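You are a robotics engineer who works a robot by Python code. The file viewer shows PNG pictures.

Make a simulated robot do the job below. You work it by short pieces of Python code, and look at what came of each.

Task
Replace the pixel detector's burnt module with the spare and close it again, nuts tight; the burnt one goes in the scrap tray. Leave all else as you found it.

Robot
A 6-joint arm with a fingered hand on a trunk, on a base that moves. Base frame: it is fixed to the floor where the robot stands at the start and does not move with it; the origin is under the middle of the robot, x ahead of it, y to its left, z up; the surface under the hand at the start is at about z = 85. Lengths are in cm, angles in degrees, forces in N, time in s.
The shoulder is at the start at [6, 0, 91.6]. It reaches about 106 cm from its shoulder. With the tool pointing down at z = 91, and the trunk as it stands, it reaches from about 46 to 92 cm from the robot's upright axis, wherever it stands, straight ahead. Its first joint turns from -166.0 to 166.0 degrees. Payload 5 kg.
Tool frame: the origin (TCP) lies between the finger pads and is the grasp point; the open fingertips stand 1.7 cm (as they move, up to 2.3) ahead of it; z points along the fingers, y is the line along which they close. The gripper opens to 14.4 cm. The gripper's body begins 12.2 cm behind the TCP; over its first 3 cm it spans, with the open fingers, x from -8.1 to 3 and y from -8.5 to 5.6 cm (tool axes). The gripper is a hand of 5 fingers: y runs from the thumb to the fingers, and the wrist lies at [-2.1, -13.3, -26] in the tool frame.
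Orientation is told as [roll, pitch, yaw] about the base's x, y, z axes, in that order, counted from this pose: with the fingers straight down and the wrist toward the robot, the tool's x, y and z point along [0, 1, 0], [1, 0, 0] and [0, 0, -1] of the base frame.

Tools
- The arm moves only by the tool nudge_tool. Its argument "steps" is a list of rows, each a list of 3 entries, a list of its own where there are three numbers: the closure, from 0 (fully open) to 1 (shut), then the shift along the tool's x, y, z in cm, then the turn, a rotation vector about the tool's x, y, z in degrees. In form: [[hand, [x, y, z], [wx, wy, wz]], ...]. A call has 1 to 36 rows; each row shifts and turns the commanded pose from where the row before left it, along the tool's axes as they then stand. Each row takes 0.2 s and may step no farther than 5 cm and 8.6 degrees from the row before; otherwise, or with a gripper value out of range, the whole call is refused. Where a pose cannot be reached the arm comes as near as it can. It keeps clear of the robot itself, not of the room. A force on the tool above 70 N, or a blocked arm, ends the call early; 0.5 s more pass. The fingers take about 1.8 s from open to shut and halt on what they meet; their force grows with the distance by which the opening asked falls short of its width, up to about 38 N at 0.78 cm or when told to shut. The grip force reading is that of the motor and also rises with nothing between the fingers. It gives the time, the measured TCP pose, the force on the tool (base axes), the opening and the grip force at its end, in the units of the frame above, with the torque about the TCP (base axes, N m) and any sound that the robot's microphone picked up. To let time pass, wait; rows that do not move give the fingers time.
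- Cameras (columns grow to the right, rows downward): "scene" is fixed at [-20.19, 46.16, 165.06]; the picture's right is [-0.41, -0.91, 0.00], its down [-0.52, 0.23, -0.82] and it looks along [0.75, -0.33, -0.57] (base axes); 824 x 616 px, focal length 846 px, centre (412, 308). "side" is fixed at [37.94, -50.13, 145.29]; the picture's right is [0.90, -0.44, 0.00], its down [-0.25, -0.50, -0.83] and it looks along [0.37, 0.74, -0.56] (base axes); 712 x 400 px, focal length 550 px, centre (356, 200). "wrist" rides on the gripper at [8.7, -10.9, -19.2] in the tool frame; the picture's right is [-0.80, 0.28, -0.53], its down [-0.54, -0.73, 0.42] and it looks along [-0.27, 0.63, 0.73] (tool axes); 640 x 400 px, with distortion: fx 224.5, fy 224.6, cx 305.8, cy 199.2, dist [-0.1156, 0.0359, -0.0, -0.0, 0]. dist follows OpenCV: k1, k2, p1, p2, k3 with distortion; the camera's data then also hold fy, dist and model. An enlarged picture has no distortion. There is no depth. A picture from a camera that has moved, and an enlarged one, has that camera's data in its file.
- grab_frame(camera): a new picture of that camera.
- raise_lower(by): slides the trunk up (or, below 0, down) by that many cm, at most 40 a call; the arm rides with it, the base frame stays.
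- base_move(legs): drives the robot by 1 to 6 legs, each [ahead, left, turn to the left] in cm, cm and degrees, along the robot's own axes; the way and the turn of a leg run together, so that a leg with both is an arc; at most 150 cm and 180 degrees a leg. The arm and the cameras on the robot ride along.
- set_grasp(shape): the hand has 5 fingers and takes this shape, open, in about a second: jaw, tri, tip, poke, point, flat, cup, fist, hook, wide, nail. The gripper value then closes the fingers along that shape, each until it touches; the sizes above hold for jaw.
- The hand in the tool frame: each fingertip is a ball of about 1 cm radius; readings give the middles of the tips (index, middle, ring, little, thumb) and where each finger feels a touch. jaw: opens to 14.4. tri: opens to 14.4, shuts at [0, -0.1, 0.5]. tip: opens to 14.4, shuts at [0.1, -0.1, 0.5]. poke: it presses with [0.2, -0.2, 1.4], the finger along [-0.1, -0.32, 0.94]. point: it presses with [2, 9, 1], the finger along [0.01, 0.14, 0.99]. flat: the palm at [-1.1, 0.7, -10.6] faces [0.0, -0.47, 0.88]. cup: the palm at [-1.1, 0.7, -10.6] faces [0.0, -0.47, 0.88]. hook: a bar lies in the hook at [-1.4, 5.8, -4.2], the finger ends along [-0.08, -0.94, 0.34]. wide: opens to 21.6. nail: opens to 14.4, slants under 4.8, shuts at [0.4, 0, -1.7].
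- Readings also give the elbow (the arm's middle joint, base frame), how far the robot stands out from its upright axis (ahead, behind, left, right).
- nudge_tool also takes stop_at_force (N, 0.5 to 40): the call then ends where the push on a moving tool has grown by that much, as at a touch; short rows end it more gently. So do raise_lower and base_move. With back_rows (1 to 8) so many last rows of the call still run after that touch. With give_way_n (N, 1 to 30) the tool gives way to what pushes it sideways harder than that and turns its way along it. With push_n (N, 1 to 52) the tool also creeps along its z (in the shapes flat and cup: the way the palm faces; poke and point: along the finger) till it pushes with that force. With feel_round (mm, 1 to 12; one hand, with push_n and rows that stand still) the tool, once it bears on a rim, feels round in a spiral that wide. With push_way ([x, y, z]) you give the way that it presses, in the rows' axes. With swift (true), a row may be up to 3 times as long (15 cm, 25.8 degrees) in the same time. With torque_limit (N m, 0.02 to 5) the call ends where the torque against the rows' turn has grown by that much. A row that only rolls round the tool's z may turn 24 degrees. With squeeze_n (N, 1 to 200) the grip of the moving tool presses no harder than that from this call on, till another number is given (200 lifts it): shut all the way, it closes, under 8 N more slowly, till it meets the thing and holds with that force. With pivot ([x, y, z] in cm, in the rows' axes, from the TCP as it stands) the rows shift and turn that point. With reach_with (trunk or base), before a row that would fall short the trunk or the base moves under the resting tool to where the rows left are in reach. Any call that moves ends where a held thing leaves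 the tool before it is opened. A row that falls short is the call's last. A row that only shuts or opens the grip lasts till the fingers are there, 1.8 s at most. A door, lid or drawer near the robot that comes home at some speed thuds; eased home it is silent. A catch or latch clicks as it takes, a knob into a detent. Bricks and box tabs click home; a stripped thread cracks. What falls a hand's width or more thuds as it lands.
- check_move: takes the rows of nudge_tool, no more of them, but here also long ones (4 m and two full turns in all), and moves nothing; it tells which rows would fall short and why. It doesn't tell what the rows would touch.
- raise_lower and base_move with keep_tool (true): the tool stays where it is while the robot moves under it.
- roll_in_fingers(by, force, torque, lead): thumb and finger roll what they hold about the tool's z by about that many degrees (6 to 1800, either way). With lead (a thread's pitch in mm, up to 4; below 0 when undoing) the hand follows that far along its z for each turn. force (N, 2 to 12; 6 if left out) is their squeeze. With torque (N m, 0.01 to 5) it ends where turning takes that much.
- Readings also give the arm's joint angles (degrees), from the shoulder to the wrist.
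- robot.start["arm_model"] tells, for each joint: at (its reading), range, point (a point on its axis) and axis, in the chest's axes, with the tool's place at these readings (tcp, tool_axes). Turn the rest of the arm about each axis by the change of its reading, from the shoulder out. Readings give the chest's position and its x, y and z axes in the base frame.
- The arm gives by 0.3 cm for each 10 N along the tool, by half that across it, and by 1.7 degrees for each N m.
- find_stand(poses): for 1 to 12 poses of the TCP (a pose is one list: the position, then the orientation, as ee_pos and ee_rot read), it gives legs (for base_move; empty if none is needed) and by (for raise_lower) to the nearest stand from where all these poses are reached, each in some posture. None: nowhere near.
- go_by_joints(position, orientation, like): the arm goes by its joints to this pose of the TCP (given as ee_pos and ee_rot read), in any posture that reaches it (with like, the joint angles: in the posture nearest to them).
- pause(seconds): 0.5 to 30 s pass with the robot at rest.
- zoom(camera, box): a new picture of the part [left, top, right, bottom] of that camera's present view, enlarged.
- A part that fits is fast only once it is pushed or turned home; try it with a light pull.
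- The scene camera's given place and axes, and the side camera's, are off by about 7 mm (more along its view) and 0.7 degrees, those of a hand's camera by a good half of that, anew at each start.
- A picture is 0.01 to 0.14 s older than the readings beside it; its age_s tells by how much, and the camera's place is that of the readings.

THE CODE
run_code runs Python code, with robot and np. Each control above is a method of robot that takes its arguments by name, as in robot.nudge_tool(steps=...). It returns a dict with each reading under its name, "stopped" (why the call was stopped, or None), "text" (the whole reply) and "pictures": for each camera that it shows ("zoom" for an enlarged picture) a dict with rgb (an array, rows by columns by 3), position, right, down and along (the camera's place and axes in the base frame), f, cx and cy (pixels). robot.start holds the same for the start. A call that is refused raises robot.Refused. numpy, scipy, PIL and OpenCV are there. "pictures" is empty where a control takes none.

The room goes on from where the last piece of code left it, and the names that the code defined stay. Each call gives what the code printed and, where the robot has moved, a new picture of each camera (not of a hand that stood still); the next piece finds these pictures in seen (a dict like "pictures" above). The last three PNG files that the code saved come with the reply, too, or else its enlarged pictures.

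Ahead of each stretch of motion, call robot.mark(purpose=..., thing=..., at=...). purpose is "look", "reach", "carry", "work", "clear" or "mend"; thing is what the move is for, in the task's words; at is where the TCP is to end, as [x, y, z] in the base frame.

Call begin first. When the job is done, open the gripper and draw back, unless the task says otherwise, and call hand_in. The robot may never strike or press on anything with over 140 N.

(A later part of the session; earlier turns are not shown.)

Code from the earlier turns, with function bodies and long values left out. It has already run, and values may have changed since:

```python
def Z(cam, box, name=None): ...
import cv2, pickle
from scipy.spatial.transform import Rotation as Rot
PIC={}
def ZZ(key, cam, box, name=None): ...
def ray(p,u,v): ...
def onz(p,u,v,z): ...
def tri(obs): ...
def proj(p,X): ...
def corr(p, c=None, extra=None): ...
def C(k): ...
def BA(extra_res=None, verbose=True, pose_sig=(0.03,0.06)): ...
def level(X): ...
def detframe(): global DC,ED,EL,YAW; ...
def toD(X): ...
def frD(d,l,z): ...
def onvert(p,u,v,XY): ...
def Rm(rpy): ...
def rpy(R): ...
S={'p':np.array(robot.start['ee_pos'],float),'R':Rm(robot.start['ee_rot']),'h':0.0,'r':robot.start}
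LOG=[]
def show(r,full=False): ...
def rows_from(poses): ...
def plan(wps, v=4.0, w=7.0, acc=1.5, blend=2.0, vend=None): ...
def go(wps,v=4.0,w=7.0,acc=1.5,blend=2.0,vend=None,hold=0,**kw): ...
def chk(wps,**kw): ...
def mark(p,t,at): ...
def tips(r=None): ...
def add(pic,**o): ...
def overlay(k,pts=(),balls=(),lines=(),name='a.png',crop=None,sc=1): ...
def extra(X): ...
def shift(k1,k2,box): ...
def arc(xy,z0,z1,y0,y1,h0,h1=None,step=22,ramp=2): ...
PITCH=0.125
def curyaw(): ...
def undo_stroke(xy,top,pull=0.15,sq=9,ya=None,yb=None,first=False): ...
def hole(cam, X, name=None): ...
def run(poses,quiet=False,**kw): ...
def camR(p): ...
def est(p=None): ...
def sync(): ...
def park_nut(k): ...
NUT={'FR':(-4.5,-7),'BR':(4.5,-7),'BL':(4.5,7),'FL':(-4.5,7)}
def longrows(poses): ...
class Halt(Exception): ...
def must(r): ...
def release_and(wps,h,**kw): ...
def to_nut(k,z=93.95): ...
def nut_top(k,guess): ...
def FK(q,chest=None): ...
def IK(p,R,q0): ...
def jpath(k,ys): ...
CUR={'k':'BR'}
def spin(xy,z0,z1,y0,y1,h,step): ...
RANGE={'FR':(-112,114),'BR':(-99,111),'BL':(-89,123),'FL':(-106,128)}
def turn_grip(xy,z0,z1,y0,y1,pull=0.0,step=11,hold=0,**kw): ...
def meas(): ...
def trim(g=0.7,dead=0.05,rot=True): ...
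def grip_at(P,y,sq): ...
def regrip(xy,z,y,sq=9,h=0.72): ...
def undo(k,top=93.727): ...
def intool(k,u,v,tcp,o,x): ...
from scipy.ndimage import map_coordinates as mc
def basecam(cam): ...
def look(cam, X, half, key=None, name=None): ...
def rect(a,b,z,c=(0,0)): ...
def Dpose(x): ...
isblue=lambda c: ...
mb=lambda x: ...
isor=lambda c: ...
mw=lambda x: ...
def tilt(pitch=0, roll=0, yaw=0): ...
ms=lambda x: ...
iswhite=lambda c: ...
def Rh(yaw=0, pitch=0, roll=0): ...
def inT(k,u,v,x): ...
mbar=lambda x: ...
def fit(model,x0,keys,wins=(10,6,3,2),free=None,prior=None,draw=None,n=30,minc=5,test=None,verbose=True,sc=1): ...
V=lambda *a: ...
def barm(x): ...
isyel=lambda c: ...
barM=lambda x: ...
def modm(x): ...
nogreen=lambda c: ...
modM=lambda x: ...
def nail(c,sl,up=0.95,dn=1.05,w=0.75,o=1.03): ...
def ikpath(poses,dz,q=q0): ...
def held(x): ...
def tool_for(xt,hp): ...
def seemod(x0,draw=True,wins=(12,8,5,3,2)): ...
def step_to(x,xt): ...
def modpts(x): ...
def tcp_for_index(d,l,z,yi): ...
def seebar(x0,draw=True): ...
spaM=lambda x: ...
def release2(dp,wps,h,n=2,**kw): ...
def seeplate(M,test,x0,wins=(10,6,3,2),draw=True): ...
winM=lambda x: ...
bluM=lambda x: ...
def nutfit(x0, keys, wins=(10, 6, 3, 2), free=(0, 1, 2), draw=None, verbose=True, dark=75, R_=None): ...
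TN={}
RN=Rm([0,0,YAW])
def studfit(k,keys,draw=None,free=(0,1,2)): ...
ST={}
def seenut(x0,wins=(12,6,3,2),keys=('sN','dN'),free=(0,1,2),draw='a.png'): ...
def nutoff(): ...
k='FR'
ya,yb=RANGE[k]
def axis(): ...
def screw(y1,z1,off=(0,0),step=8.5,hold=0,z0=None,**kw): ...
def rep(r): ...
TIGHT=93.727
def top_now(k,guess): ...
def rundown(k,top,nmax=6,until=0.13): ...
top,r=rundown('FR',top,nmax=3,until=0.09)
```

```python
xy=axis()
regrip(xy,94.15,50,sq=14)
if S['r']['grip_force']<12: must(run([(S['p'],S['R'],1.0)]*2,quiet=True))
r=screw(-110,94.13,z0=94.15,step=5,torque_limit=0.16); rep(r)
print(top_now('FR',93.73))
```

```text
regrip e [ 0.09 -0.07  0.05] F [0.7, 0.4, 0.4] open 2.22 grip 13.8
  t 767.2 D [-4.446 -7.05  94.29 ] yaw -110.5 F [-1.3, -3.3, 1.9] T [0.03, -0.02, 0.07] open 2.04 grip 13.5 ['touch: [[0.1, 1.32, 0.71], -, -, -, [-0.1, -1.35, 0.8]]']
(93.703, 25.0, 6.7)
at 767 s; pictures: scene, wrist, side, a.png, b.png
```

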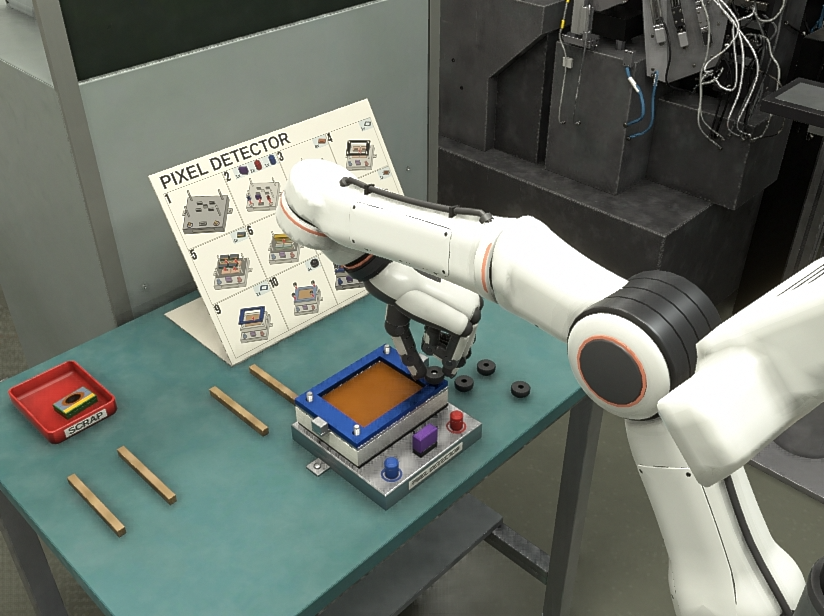

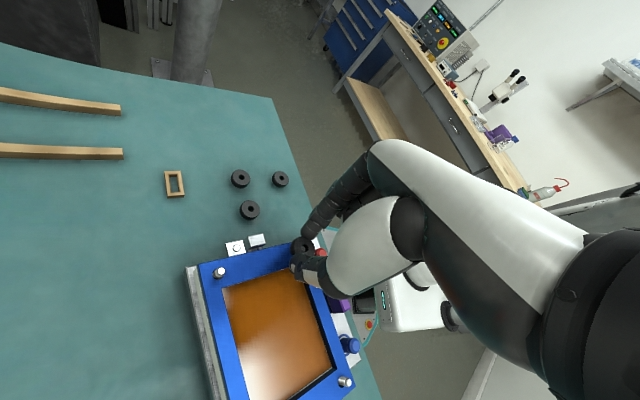

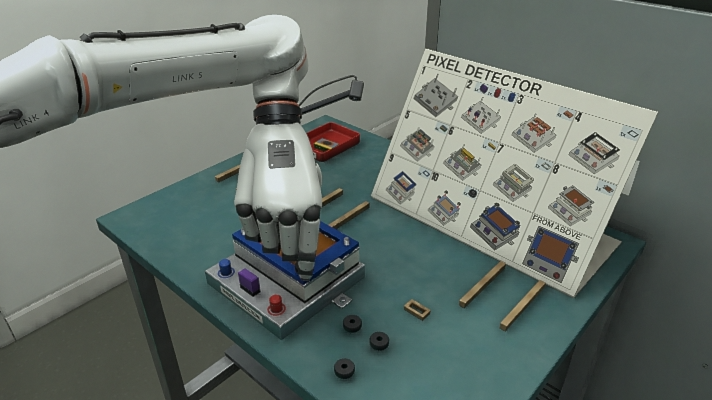

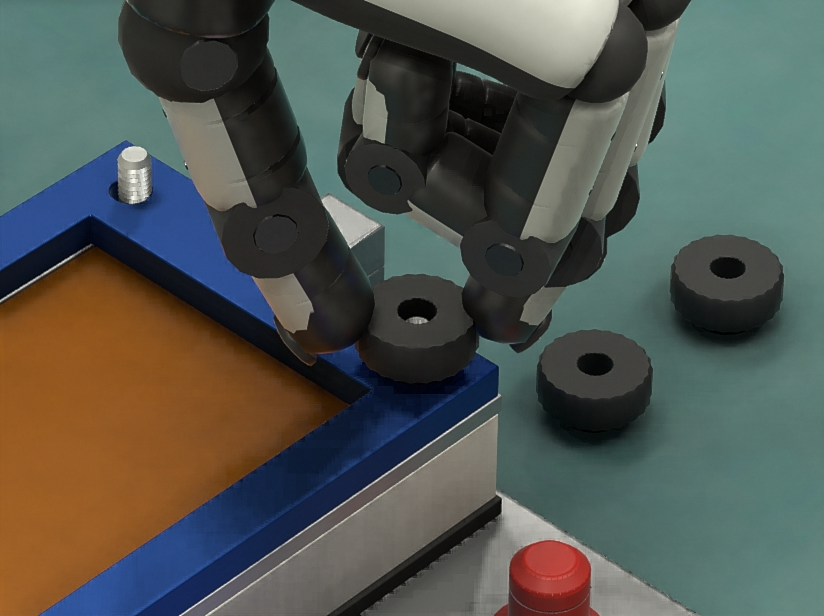

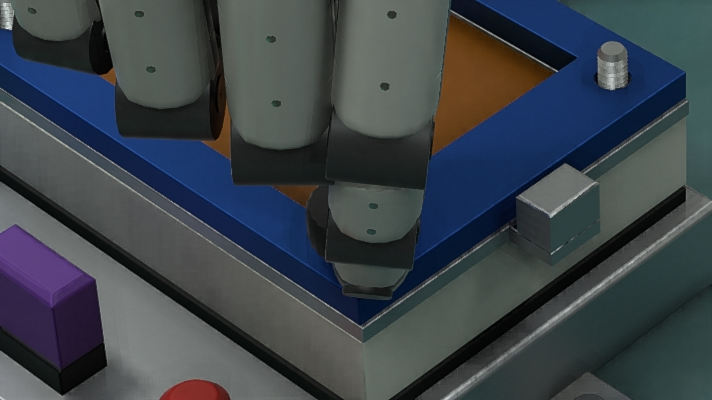

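```python
print([(k,v['cam'],round(float(v['f']))) for k,v in PIC.items()])
print(S['r']['text'])
r=robot.pause(seconds=0.5); print(r['text'])
```

```text
[('s1', 'scene', 5061), ('s2', 'scene', 5061), ('s3', 'scene', 5061), ('d1', 'side', 2243), ('w1', 'wrist', 539), ('w2', 'wrist', 591), ('s4', 'scene', 5061), ('s5', 'scene', 4344), ('s6', 'scene', 5061), ('s7', 'scene', 5061), ('d2', 'side', 3260), ('d3', 'side', 2363), ('w3', 'wrist', 977), ('w4', 'wrist', 1219), ('w5', 'wrist', 961), ('w6', 'wrist', 570), ('w7', 'wrist', 341), ('s8', 'scene', 4010), ('w8', 'wrist', 653), ('w9', 'wrist', 585), ('w10', 'wrist', 530), ('d4', 'side', 2236), ('d5', 'side', 2236), ('d6', 'side', 2236), ('w11', 'wrist', 1084), ('s9', 'scene', 5061), ('d7', 'side', 3232), ('w12', 'wrist', 1084), ('s10', 'scene', 5061), ('d8', 'side', 3232), ('w13', 'wrist', 1084), ('s11', 'scene', 5061), ('d9', 'side', 3232), ('w14', 'wrist', 660), ('w15', 'wrist', 621), ('w16', 'wrist', 502), ('w17', 'wrist', 1084), ('s12', 'scene', 5061), ('d10', 'side', 3232), ('s13', 'scene', 5061), ('d11', 'side', 3232), ('tmp_scene', 'scene', 5061), ('tmp_side', 'side', 3232), ('now', 'wrist', 224), ('w18', 'wrist', 1084), ('s14', 'scene', 5061), ('d12', 'side', 3232), ('w19', 'wrist', 1084), ('t', 'wrist', 1084), ('s15', 'scene', 2369), ('d13', 'side', 1293), ('w20', 'wrist', 418), ('k_scene', 'scene', 5090), ('k_side', 'side', 2775), ('sA', 'scene', 4441), ('dA', 'side', 2617), ('k_wrist', 'wrist', 516), ('sB', 'scene', 4200), ('dB', 'side', 2818), ('dC', 'side', 3130), ('sC', 'scene', 5061), ('wC', 'wrist', 856), ('sD', 'scene', 5090), ('dD', 'side', 3281), ('sE', 'scene', 5053), ('dE', 'side', 3288), ('sF', 'scene', 5090), ('dF', 'side', 3281), ('wF', 'wrist', 1252), ('dG', 'side', 3281), ('sG', 'scene', 5090), ('wG',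 'wrist', 986), ('t1', 'side', 3140), ('t2', 'side', 1911), ('t3', 'scene', 4964), ('sS', 'scene', 3570), ('dS', 'side', 3096), ('sP', 'scene', 4031), ('dP', 'side', 2389), ('wP', 'wrist', 1253), ('sW', 'scene', 4827), ('dW', 'side', 2415), ('wW', 'wrist', 1328), ('sN', 'scene', 5061), ('dN', 'side', 3288), ('sTFR', 'scene', 5061), ('sTBR', 'scene', 5090), ('sTBL', 'scene', 5061), ('sTFL', 'scene', 5061), ('wN', 'wrist', 1316)]
clock: 767.2
ee_pos: [58.25, 8.18, 94.29]
ee_rot: [0.6, 0.1, -110.5]
force: [-1.3, -3.3, 1.9]
torque: [0.03, -0.02, 0.07]
opening: 2.04
grip_force: 13.5
shape: tip
fingertips: [[0.12, 2.01, 0.59], [-1.24, -0.28, -8.45], [-3.7, -0.61, -9.28], [-5.24, -0.71, -10.02], [-0.03, -2.15, 0.36]]
touch: [[0.1, 1.32, 0.71], -, -, -, [-0.1, -1.35, 0.8]]
joint angles: [-21.4, 22.9, 0.0, 75.6, -77.6, 133.9, 80.6]
elbow: [22.17, 6.19, 122.68]
joints allow a turn about the tool's z of: [20.0, -230.0]
trunk travel left (down, up): [-32.5, 26.5]
robot x, y, heading: [0.21, 0.1, -0.0]
stands out: [72.5, 31.9, 31.9, 31.9]
chest position: [0.08, 0.05, 91.54]
chest axes: [[1.0, 0.0, -0.0008], [0.0, 1.0, -0.0006], [0.0008, 0.0006, 1.0]]
clock: 767.7
ee_pos: [58.24, 8.18, 94.31]
ee_rot: [0.3, 0.0, -110.4]
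force: [-1.6, -2.1, 1.4]
mean force: [-1.87, -2.71, 2.61]
torque: [0.01, -0.04, 0.09]
opening: 2.04
grip_force: 14.1
shape: tip
fingertips: [[0.12, 2.01, 0.59], [-1.24, -0.28, -8.45], [-3.7, -0.61, -9.28], [-5.24, -0.71, -10.02], [-0.03, -2.15, 0.36]]
touch: [[0.01, 1.37, 0.85], -, -, -, [-0.14, -1.32, 0.88]]
joint angles: [-21.3, 23.1, 0.0, 75.4, -77.9, 134.2, 80.2]
elbow: [22.19, 6.53, 122.44]
trunk travel left (down, up): [-32.5, 26.5]
robot x, y, heading: [0.21, 0.1, -0.0]
stands out: [72.6, 31.9, 31.9, 31.9]
chest position: [0.08, 0.05, 91.53]
chest axes: [[1.0, 0.0, -0.0008], [0.0, 1.0, -0.0007], [0.0008, 0.0007, 1.0]]
at 768 s; pictures: scene, wrist, side
```

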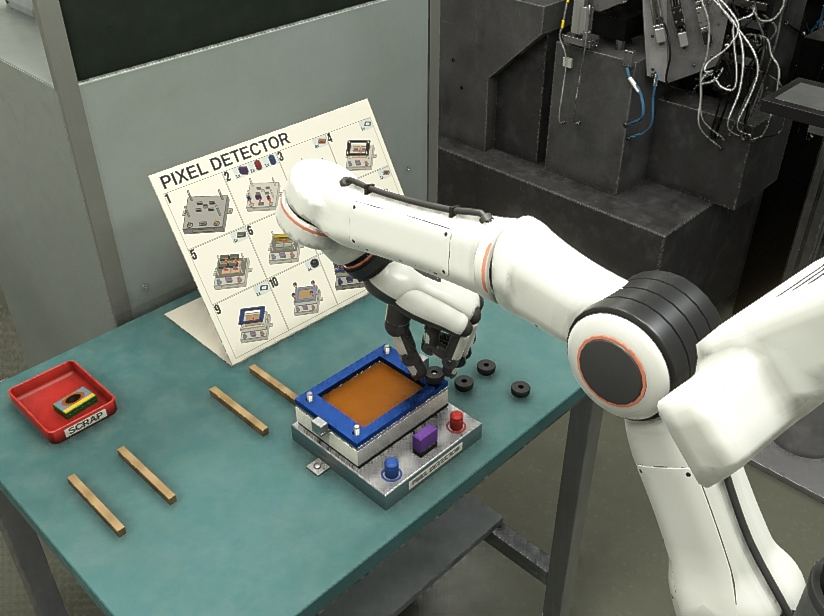

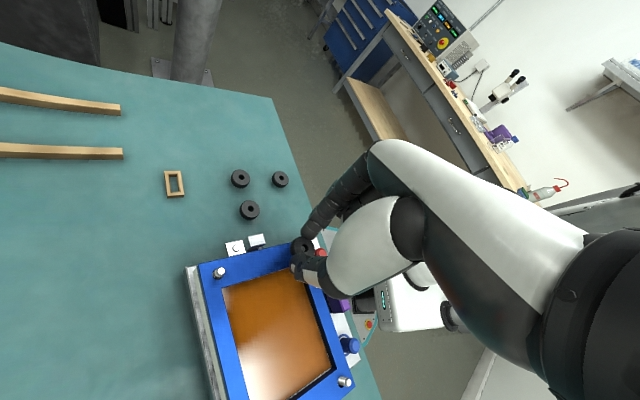

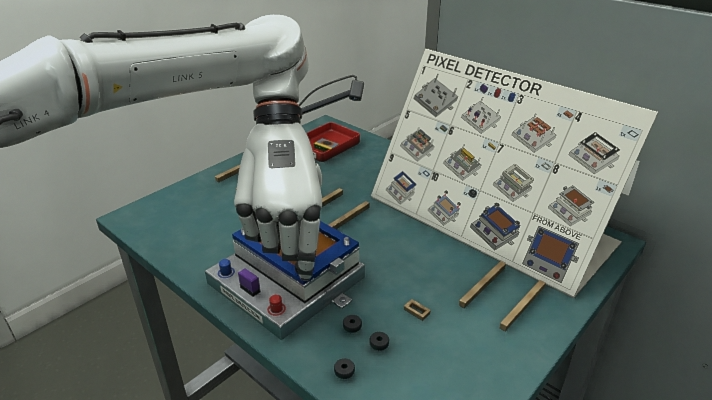

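```python
def hole_in(p,X):
    q=corr(p); u,v=proj(q,X); H,W=p['rgb'].shape[:2]
    if not(40<u<W-40 and 40<v<H-40): return None
    g=cv2.GaussianBlur(cv2.cvtColor(p['rgb'],cv2.COLOR_RGB2GRAY).astype(np.float32),(0,0),0.8)
    s=q['f']/((X-q['position'])@q['along']); el=abs(ray(q,u,v)[1][2]); a=0.41*s; b=a*el
    t=np.linspace(np.pi,2*np.pi,40); best=[]
    for du in np.arange(-4,4.1,0.5):
        for dv in np.arange(-8,8.1,0.1):
            o=mc(g,[v+dv+(b+2)*np.sin(t),u+du+(a+2)*np.cos(t)],order=1); i=mc(g,[v+dv+(b-2)*np.sin(t),u+du+(a-2)*np.cos(t)],order=1)
            best.append((np.mean(o-i),du,dv))
    c,du,dv=max(best); return round(float(onvert(q,u+du,v+dv,X)[2]),3),round(float(c),1),du
for key in ['s1','s2','s3','s4','s5','s6','s7','s8','s9','d1','d2','d3','d7']:
    print(key,{k:hole_in(PIC[key],frD(*NUT[k],93.73)) for k in NUT})
look('scene',frD(-4.5,-7,93.5),3,key='sN')
print('now',hole_in(PIC['sN'],frD(*NUT['FR'],93.73)))
for key in ['s1','sN']: nutfit([-4.5,-7,93.7],[key],wins=(6,3,2),free=(2,),draw='a.png' if key=='s1' else 'b.png')
look('wrist',frD(-4.5,-7,93.5),3,key='wN',name='c.png')
```

```text
s1 {'FR': None, 'BR': None, 'BL': (93.752, 47.4, np.float64(0.0)), 'FL': (93.755, 51.9, np.float64(0.0))}
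s2 {'FR': (93.744, 51.9, np.float64(-0.5)), 'BR': (93.739, 46.8, np.float64(-0.5)), 'BL': None, 'FL': None}
s3 {'FR': None, 'BR': None, 'BL': None, 'FL': None}
s4 {'FR': None, 'BR': None, 'BL': None, 'FL': None}
s5 {'FR': None, 'BR': None, 'BL': None, 'FL': None}
s6 {'FR': None, 'BR': (93.739, 46.9, np.float64(-0.5)), 'BL': None, 'FL': None}
s7 {'FR': None, 'BR': None, 'BL': None, 'FL': None}
s8 {'FR': (93.737, 43.5, np.float64(-0.5)), 'BR': (93.749, 49.0, np.float64(-0.5)), 'BL': None, 'FL': None}
s9 {'FR': (93.721, 35.8, np.float64(-0.5)), 'BR': (93.739, 45.0, np.float64(-0.5)), 'BL': None, 'FL': None}
d1 {'FR': (93.703, 45.4, np.float64(0.0)), 'BR': None, 'BL': None, 'FL': None}
d2 {'FR': None, 'BR': None, 'BL': None, 'FL': None}
d3 {'FR': None, 'BR': None, 'BL': None, 'FL': None}
d7 {'FR': (93.703, 44.5, np.float64(0.5)), 'BR': (93.747, 3.1, np.float64(4.0)), 'BL': None, 'FL': None}
now (93.744, 51.0, np.float64(-1.0))
nut [-4.5 -7.  93.7  0.   0. ] n [0] inl 1.00 med 0.00
nut [-4.5   -7.    93.708  0.     0.   ] n [53] inl 0.81 med 0.44
at 768 s; pictures: a.png, b.png, c.png
```

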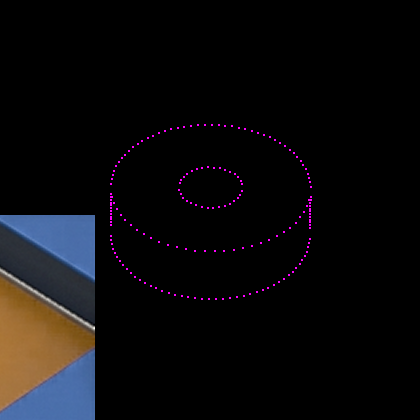

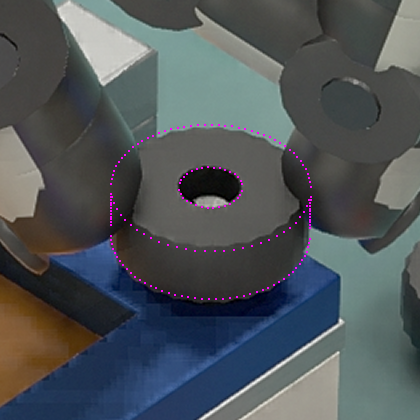

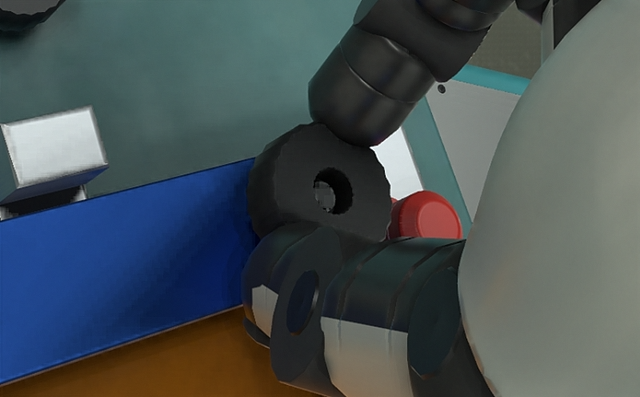

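```python
def ring(key,c,top,rs=np.linspace(1.22,1.42,9)):
    q=C(key); g=cv2.GaussianBlur(PIC[key]['rgb'].astype(np.float32).mean(-1),(0,0),0.6); th=np.radians(np.arange(0,360,1.0))
    out=[]
    for r in rs:
        uv=proj(q,np.array([frD(c[0]+r*np.cos(t),c[1]+r*np.sin(t),top) for t in th])); out.append(mc(g,[uv[:,1],uv[:,0]],order=1,mode='nearest'))
    return np.array(out)
from scipy.ndimage import gaussian_filter1d as gf
look('scene',frD(*TN['BL'][:2],86.3),3,key='sK'); 
A=ring('sK',TN['BL'],86.48); s=A.mean(0); s=s-gf(s,8,mode='wrap'); F=np.abs(np.fft.rfft(s)); print(np.argsort(-F)[:6],np.sort(-F)[:6])
from PIL import Image
B=ring('sN',(-4.5,-7),93.72); B0=ring('s2',(-4.5,-7),93.72)
im=np.concatenate([A,B,B0]); Image.fromarray(np.clip((im-20)*3,0,255).astype(np.uint8)).resize((1080,27*10),Image.BICUBIC).save('a.png')
```

```text
[23 21 20 27  3 14] [-501.49  -182.765 -128.411 -107.005  -99.566  -91.49 ]
at 768 s; pictures: a.png
```

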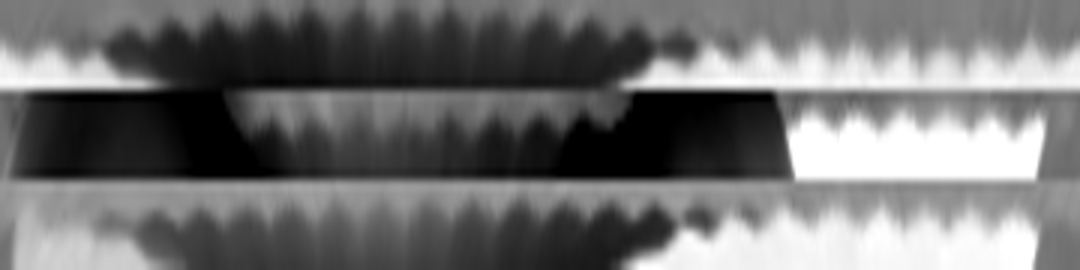

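```python
def phase(key,c,top):
    rs=np.linspace(1.15,1.48,23); A=ring(key,c,top,rs); a,b=A[:3].mean(0),A[-3:].mean(0); con=b-a
    f=np.clip((A-b)/np.where(abs(con)>1,-con,1),0,1).mean(0); ok=(abs(con)>7)&(a>25)&(a<110)&(f>0.15)&(f<0.9)
    w=ok.astype(float); f=f-gf(f*w,7,mode='wrap')/np.maximum(gf(w,7,mode='wrap'),1e-3); f=np.clip(f,-0.2,0.2)*w
    z=(f*np.exp(1j*23*np.radians(np.arange(360)))).sum()
    return round(float(np.degrees(np.angle(z))/23),1),round(float(abs(z)/max(np.abs(f).sum(),1e-6)),2),int(ok.sum())
def phases(k,name='c.png'):
    X=frD(*ST[k][:2],93.5); out={}
    for cam,key in(('scene','sN'),('side','dN'),('wrist','wN')):
        look(cam,X,3,key=key,name={'scene':'a.png','side':'b.png','wrist':name}[cam]); c=ST[k][:2]
        if cam=='wrist': c=nutfit([*c,93.70],[key],wins=(14,8,4,2),free=(0,1),verbose=False)[:2]
        out[cam]=phase(key,c,93.72)
    return out
print(phases('FR'))
def deepgrip(y,z=93.95,sq=16):
    xy=axis(); h=0.72
    ps=[(S['p'].copy(),S['R'].copy(),h)]
    back=spin(xy,94.28,94.28,curyaw(),y,h,15); d=S['p']-np.r_[xy,94.28]
    back=[(q+d*max(0,1-(i+1)/2.),Q,h) for i,(q,Q,h) in enumerate(back)]
    Ry=Rm([0,0,y]); down=[(np.r_[xy,(94.28+z)/2],Ry,h),(np.r_[xy,z],Ry,h)]
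    must(run(ps+back+down+[down[-1]],quiet=True)); rep(S['r'])
    r=must(run([(np.r_[xy,z],Ry,1.0)]*4,quiet=True,squeeze_n=sq)); rep(r); return r
r=deepgrip(40)
print(phases('FR'))
```

```text
{'scene': (0.1, 0.31, 239), 'side': (3.0, 0.16, 158), 'wrist': (0.0, 0.13, 216)}
  t 772.4 D [-4.545 -6.946 93.98 ] yaw 39.7 F [0.3, -0.2, 0.7] T [-0.02, -0.02, 0.01] open 4.35 grip 0.1 []
  t 774.6 D [-4.536 -6.95  93.98 ] yaw 39.6 F [0.9, 0.1, -0.9] T [0.01, 0.0, -0.05] open 2.6 grip 16.1 ['touch: [[0.11, 1.35, 0.48], -, -, -, [-0.15, -1.46, 0.46]]']
{'scene': (-3.1, 0.14, 302), 'side': (-7.7, 0.3, 241), 'wrist': (-4.9, 0.3, 258)}
at 775 s; pictures: scene, wrist, side, a.png, b.png, c.png
```

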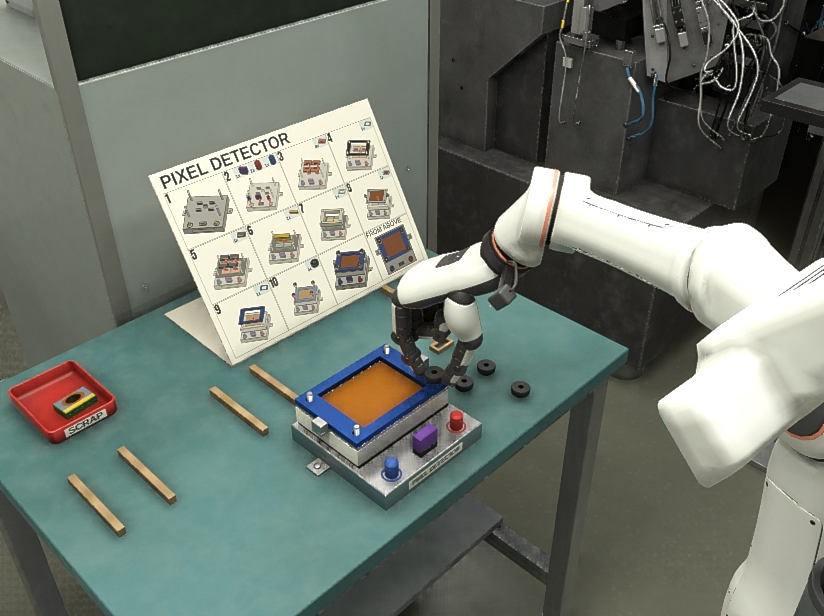

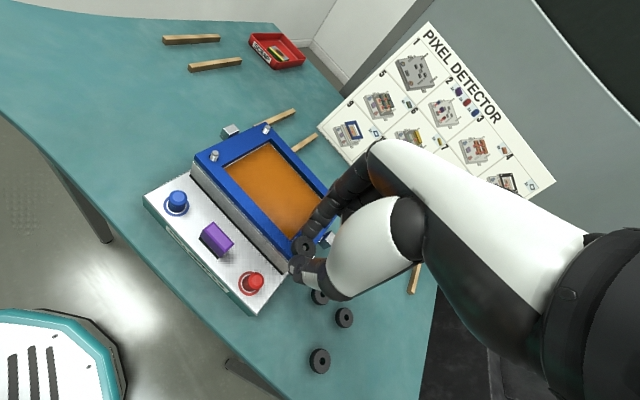

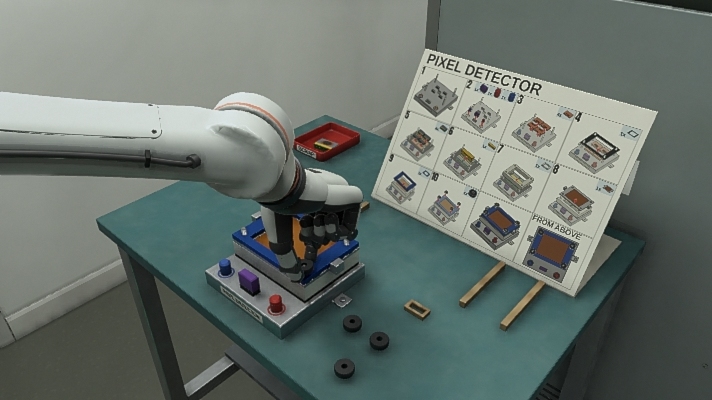

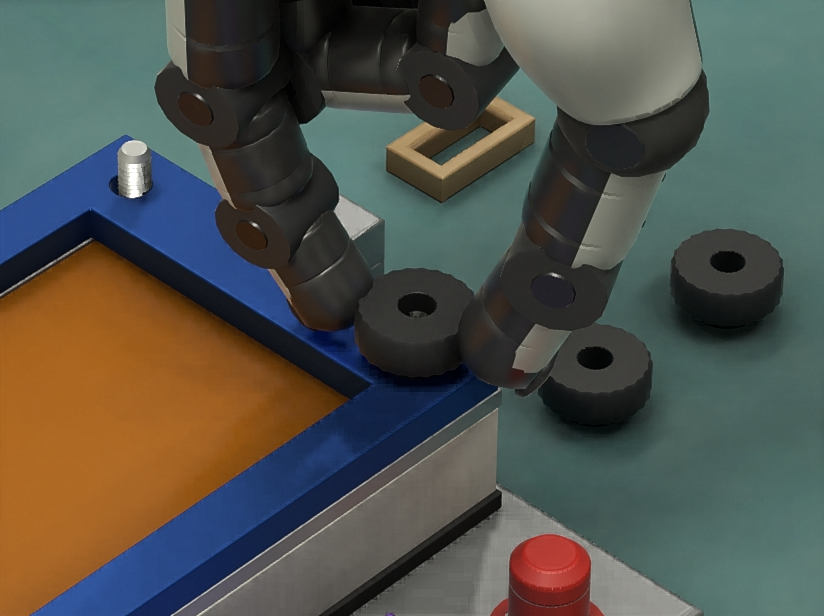

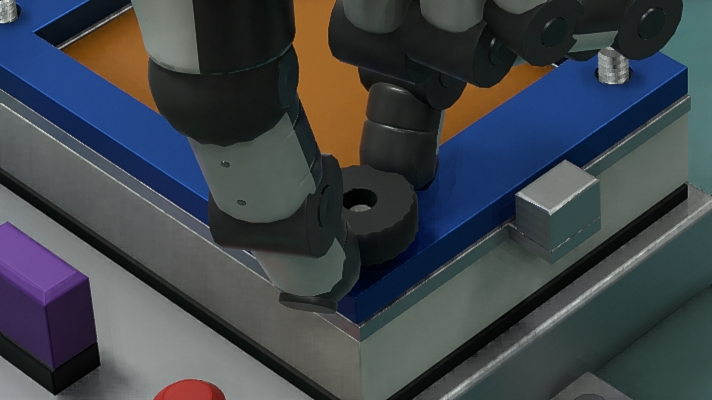

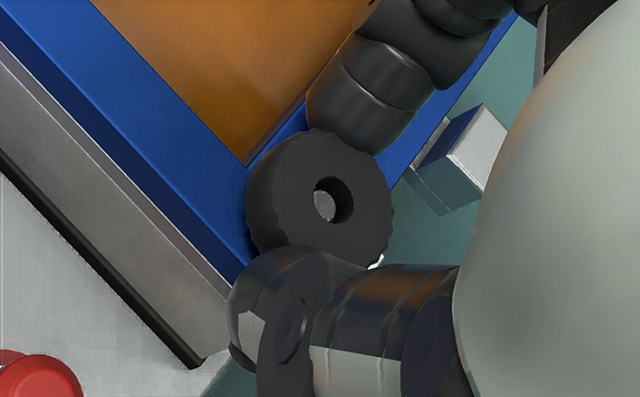

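```python
rsv=np.linspace(1.18,1.46,12)
RG=[ring('sN',ST['FR'][:2],93.72,rsv)]
def showrings(RG,name='b.png'):
    im=np.concatenate([np.r_[a,np.full((1,360),255)] for a in RG]); Image.fromarray(np.clip((im-15)*3.2,0,255).astype(np.uint8)).resize((1260,len(im)*7),Image.BICUBIC).save(name)
r=screw(-15,93.93,z0=93.95,step=3,torque_limit=0.25); rep(r)
look('scene',frD(*ST['FR'][:2],93.5),3,key='sN',name='a.png'); RG.append(ring('sN',ST['FR'][:2],93.72,rsv)); showrings(RG)
look('wrist',frD(*ST['FR'][:2],93.5),3,key='wN',name='c.png')
print(hole_in(PIC['sN'],frD(*NUT['FR'],93.73)))
```

```text
t 779.9 D [-4.496 -7.094 94.12 ] yaw -14.6 F [-0.1, -1.1, 0.4] T [-0.04, -0.02, 0.2] open 2.53 grip 16.1 ['touch: [[0.1, 1.3, 0.58], -, -, -, [0.08, -1.33, 0.51]]']
(93.544, 2.1, np.float64(-0.5))
at 780 s; pictures: scene, wrist, side, a.png, b.png, c.png
```

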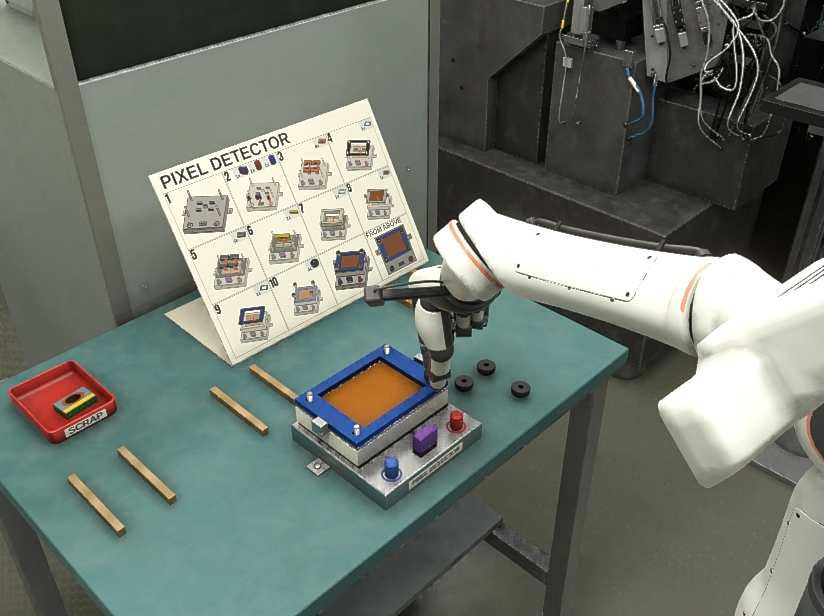

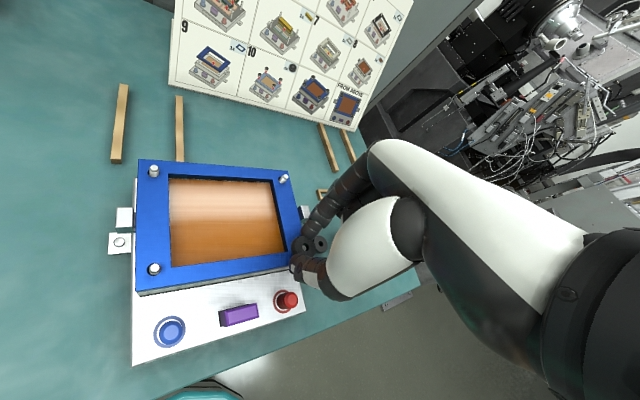

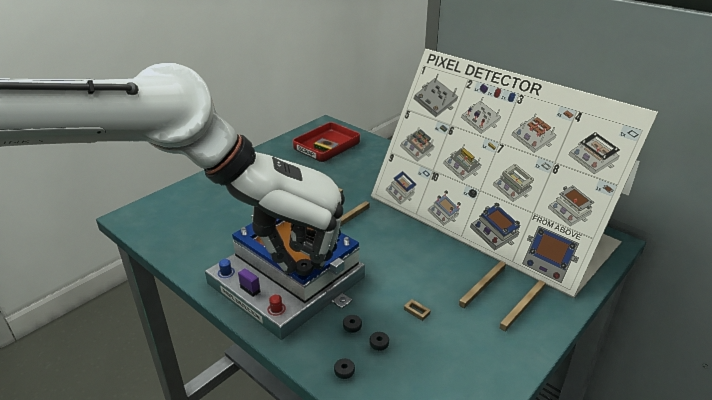

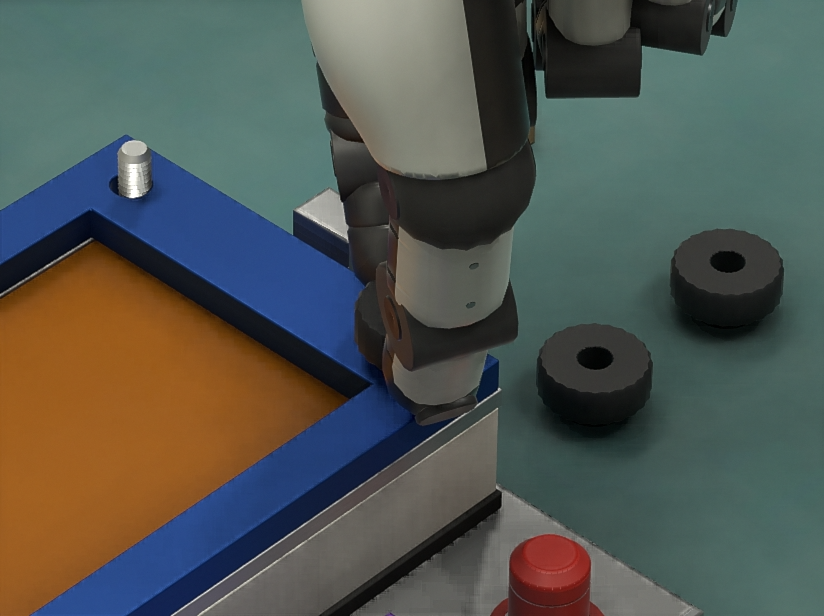

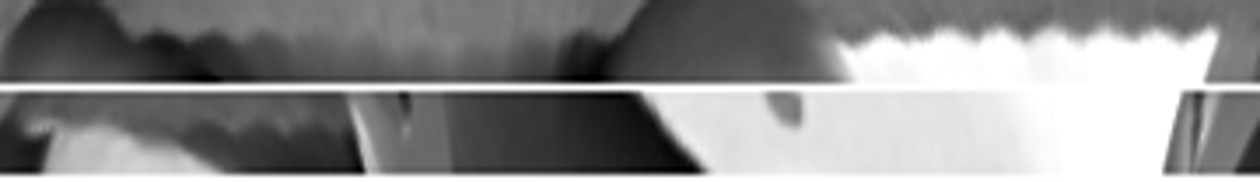

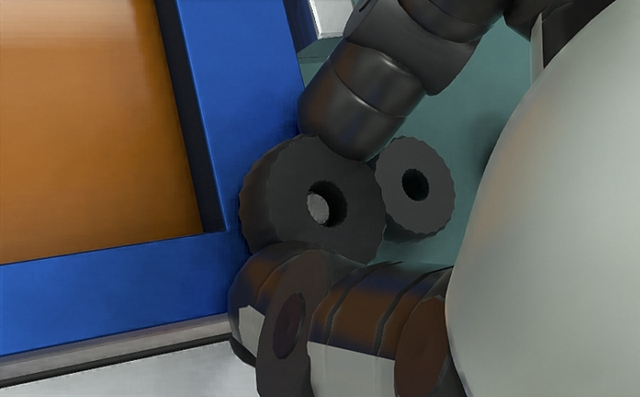

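```python
c=ST['FR'][:2]; X=frD(*c,93.5)
RG=[ring('dN',c,93.70,rsv)]; h0=hole_in(PIC['dN'],frD(*NUT['FR'],93.73))
look('side',X,3,key='dN'); RG.append(ring('dN',c,93.70,rsv)); h1=hole_in(PIC['dN'],frD(*NUT['FR'],93.73))
r=screw(-23,93.93,z0=93.93,step=2,torque_limit=0.15,hold=2); rep(r)
look('side',X,3,key='dN',name='a.png'); RG.append(ring('dN',c,93.70,rsv)); h2=hole_in(PIC['dN'],frD(*NUT['FR'],93.73))
RG.append(ring('d1',c,93.70,rsv)); showrings(RG); print(h0,h1,h2)
```

```text
t 781.5 D [-4.526 -7.061 94.1  ] yaw -22.8 F [2.6, 0.1, 0.7] T [0.0, -0.01, 0.23] open 2.56 grip 16.2 ['touch: [[-0.04, 1.3, 0.48], -, -, -, [0.12, -1.28, 0.49]]']
(93.684, 39.2, np.float64(1.0)) (93.69, 34.9, np.float64(1.0)) (93.626, 26.3, np.float64(-2.0))
at 782 s; pictures: scene, wrist, side, a.png, b.png
```

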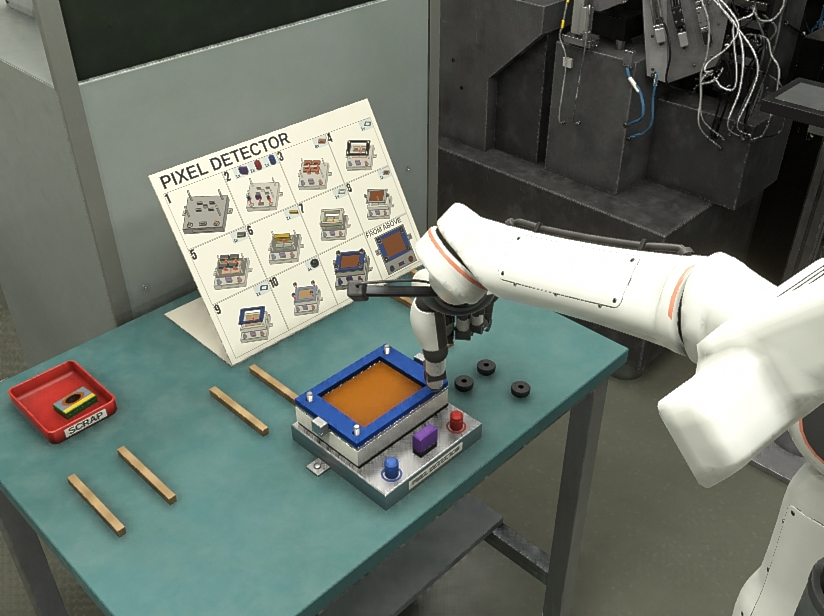

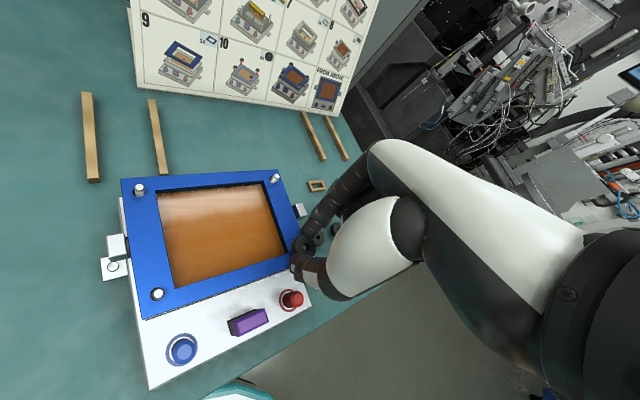

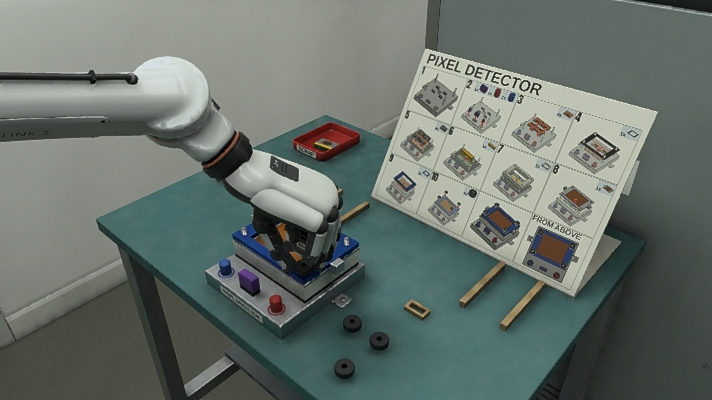

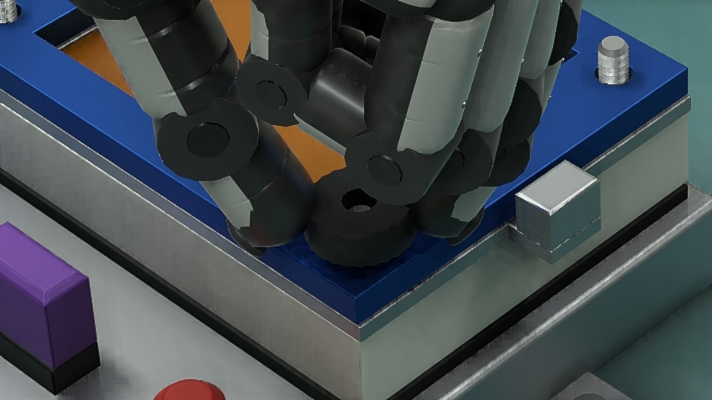

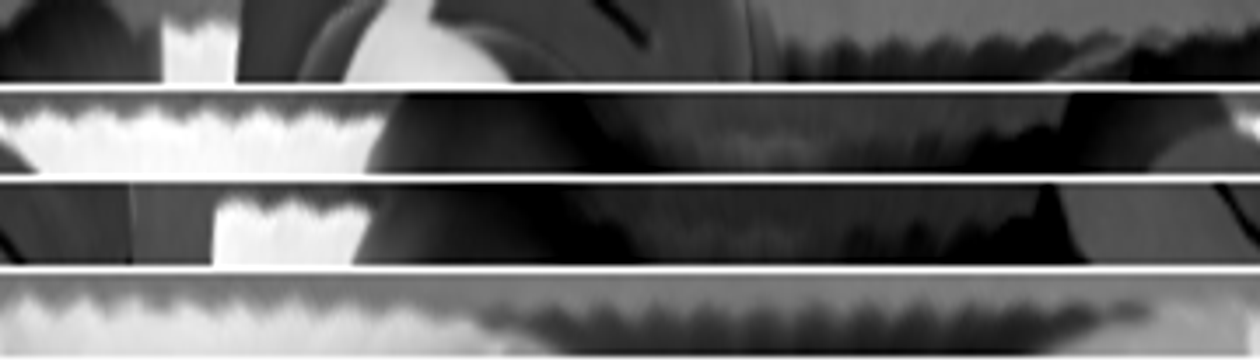

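```python
def fetch(k):
    n=TN[k]; p=toD(S['p']); y=curyaw()
    mark('clear','nut',frD(p[0],p[1],96.8))
    release2([0,0,0.05],[(frD(p[0],p[1],96.3),None,0.70)],0.70,n=2,v=2,acc=1.2,vend=3,hold=0)
    tgt=frD(n[0]-0.12,n[1]-0.03,86.87); q=toD(tgt)
    mark('reach','nut',tgt)
    u=(q-p)[:2]; u=u/np.linalg.norm(u)
    wps=[(frD(p[0]+1.5*u[0],p[1]+1.5*u[1],97.3),Rm([0,0,y+0.1*(YAW-y)]),None),(frD(q[0],q[1],96.5),RN,None),(tgt+[0,0,1.6],RN,0.70)]
    must(go(wps,v=3.2,w=7,acc=1.2,blend=1.5,vend=0.8,hold=0,quiet=True)); print(trim())
    must(go([(tgt,RN,0.70)],v=0.6,acc=0.4,vend=0.2,stop_at_force=6,hold=1,quiet=True)); rep(S['r'])
    print('at',toD(meas()[0]),'want',q)
    look('wrist',frD(n[0],n[1],86.5),3,key='wN',name='c.png')
fetch('BL')
look('scene',frD(*ST['FR'][:2],93.5),3,key='sFR1',name='a.png'); look('side',frD(*ST['FR'][:2],93.5),3,key='dFR1',name='b.png')
print(hole_in(PIC['sFR1'],frD(*NUT['FR'],93.73)),hole_in(PIC['dFR1'],frD(*NUT['FR'],93.73)))
```

```text
t 783.8 pos [58.18, 8.39, 96.31] D [-4.434 -6.829 96.31 ] rot [0.4, 0.1, -23.1] F [-0.5, -0.4, 0.7] T [0.01, 0.0, 0.0] open 4.6 grip 0.1 stopped None
   | joints allow a turn about the tool's z of: [100.0, -140.0]
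   err [-0.004  0.176  0.01 ]
(array([ 0.07, -0.17,  0.05]), array([-0.  ,  0.09, -0.24]))
  t 788.5 D [ -3.068 -19.894  86.79 ] yaw 21.4 F [0.1, 0.3, 0.4] T [0.02, 0.0, -0.01] open 4.61 grip 0.2 []
at [ -3.101 -19.951  86.75 ] want [ -3.007 -20.061  86.87 ]
(93.741, 51.9, np.float64(-0.5)) (93.566, 1.2, np.float64(3.0))
at 789 s; pictures: scene, wrist, side, c.png, a.png, b.png
```

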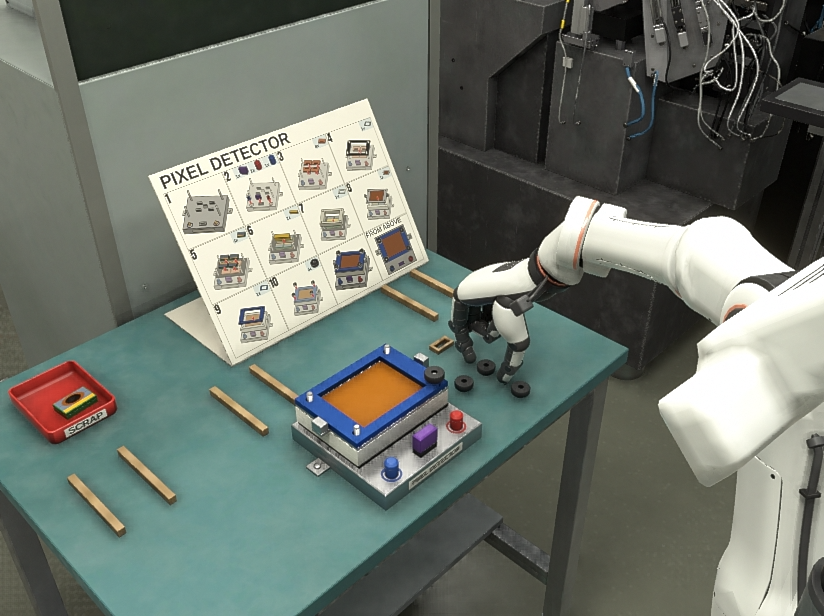

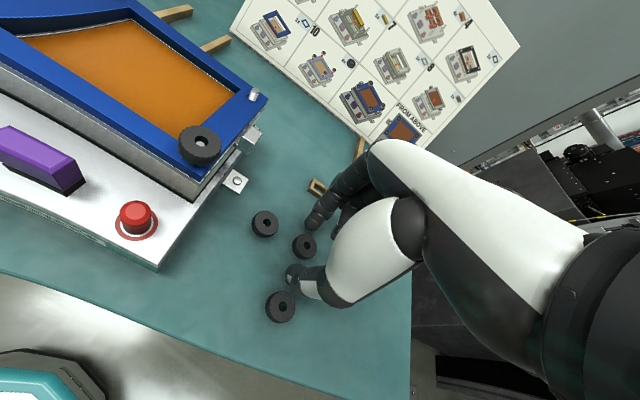

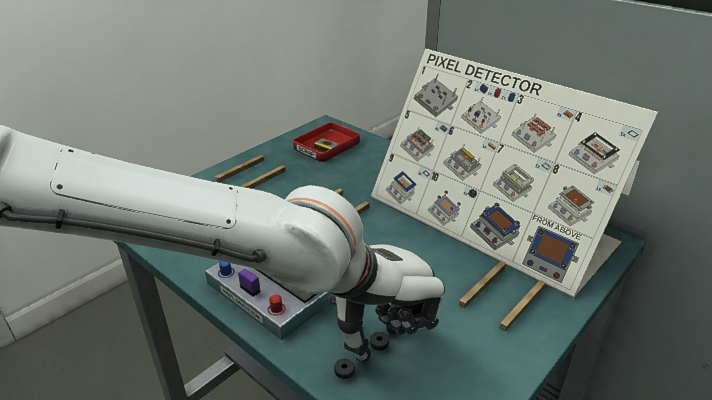

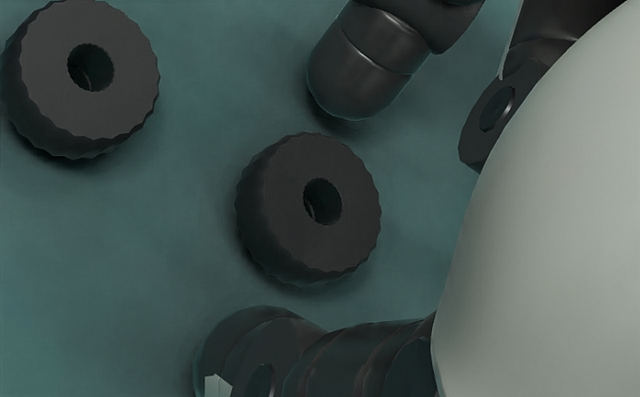

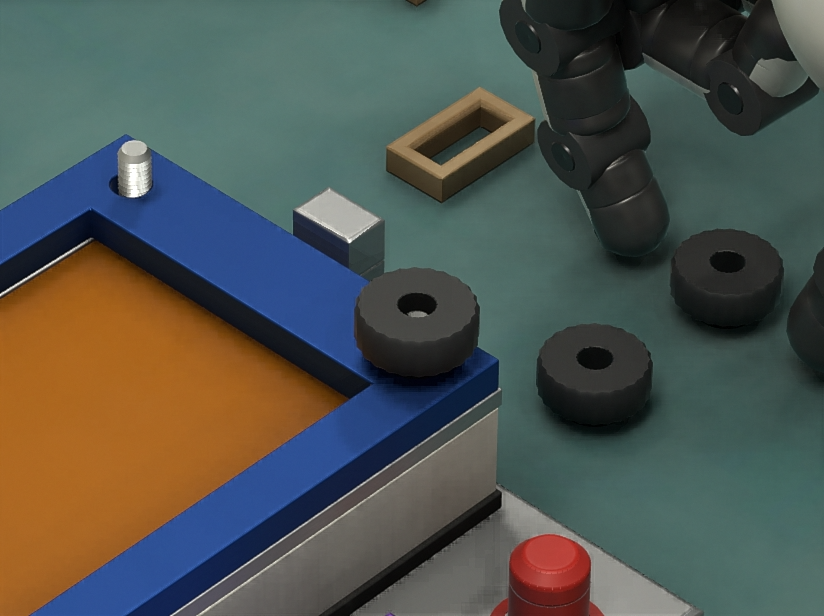

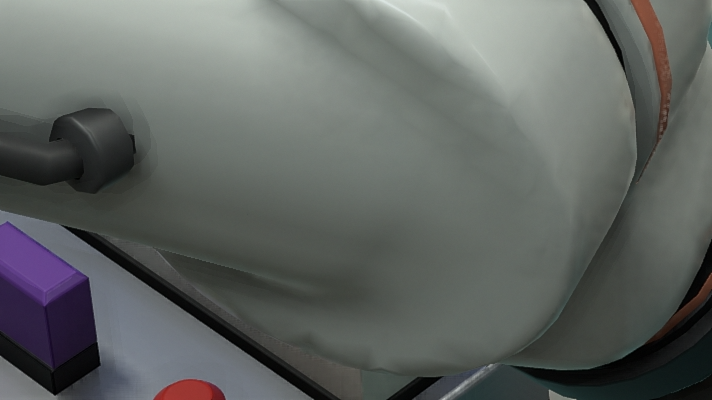

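```python
print([(i,l) for i,r in enumerate(LOG) for l in r['text'].split('\n') if 'heard' in l])
def pinch_and_carry(k):
    o=nutoff(); print('before',o)
    sh=S['R']@np.array([np.clip((o[0]-0.0)*0.7,-0.25,0.25),np.clip((o[1]-0.15)*0.5,-0.2,0.2),0]); q=S['p']+sh+[0,0,0.02]
    r=must(run([(q,RN,0.72),(q,RN,1.0),(q,RN,1.0),(q,RN,1.0)],squeeze_n=9,quiet=True)); rep(r)
    if r['grip_force']<7: rep(must(run([(q,RN,1.0)]*2,quiet=True)))
    o=nutoff(); print('held',o); assert 1.8<S['r']['opening']<3 and abs(o[0])<0.4
    off=np.array([o[0],o[1]-0.05,0.27])
    CUR['k']=k; ya,yb=RANGE[k]; R1=Rm([0,0,yb]); A=frD(*ST[k][:2],95.1)
    P1=A-R1@off; q=toD(P1); p=toD(S['p'])
    mark('carry','nut',P1-[0,0,0.85])
    u=(q-p)[:2]; u=u/np.linalg.norm(u)
    wps=[(frD(p[0],p[1],92.0),Rm([0,0,32]),None),(frD(p[0]+2*u[0],p[1]+2*u[1],97.4),Rm([0,0,50]),None),(frD(q[0],q[1],97.4),R1,None),(P1,R1,None)]
    chk(wps,v=2.8,w=7,blend=1.0,vend=0.3)
    r=must(go(wps,v=2.8,w=7,acc=0.8,blend=1.0,vend=0.3,hold=2,quiet=True)); rep(r)
    o=nutoff(); print('held',o)
    return o,seenut([*ST[k][:2],95.05],wins=(16,10,6,3,2))
k='BL'
o,xn=pinch_and_carry(k)
```

```text
[(120, 'heard: pop'), (154, 'heard: snap')]
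before [-0.07   0.263  0.3  ]
  t 791.2 D [ -3.007 -20.037  86.71 ] yaw 21.4 F [-0.1, -0.6, 0.7] T [-0.01, -0.01, 0.01] open 2.16 grip 9.2 ['touch: [[0.09, 1.28, 0.61], -, -, -, [-0.02, -1.29, 0.41]]']
held [-0.075  0.063  0.3  ]
21 rows: every row is in reach
fingertips at the last pose, as now bent (base frame): [[60.1, 26.3, 94.9], [62.6, 24.8, 103.4], [64.7, 25.8, 104.5], [66.2, 26.7, 105.3], [62.5, 22.8, 95.1]]
  t 796.2 D [ 4.354  7.07  95.56 ] yaw 122.8 F [0.2, -0.2, -0.6] T [0.02, -0.04, 0.02] open 2.11 grip 9.0 ['touch: [[0.14, 1.31, 0.64], -, -, -, [0.01, -1.33, 0.36]]']
held [-0.075  0.075  0.3  ]
nut [ 4.504  7.101 95.267  0.     0.   ] n [75, 84] inl 0.81 med 0.54
at 796 s; pictures: scene, wrist, side, c.png, a.png
```

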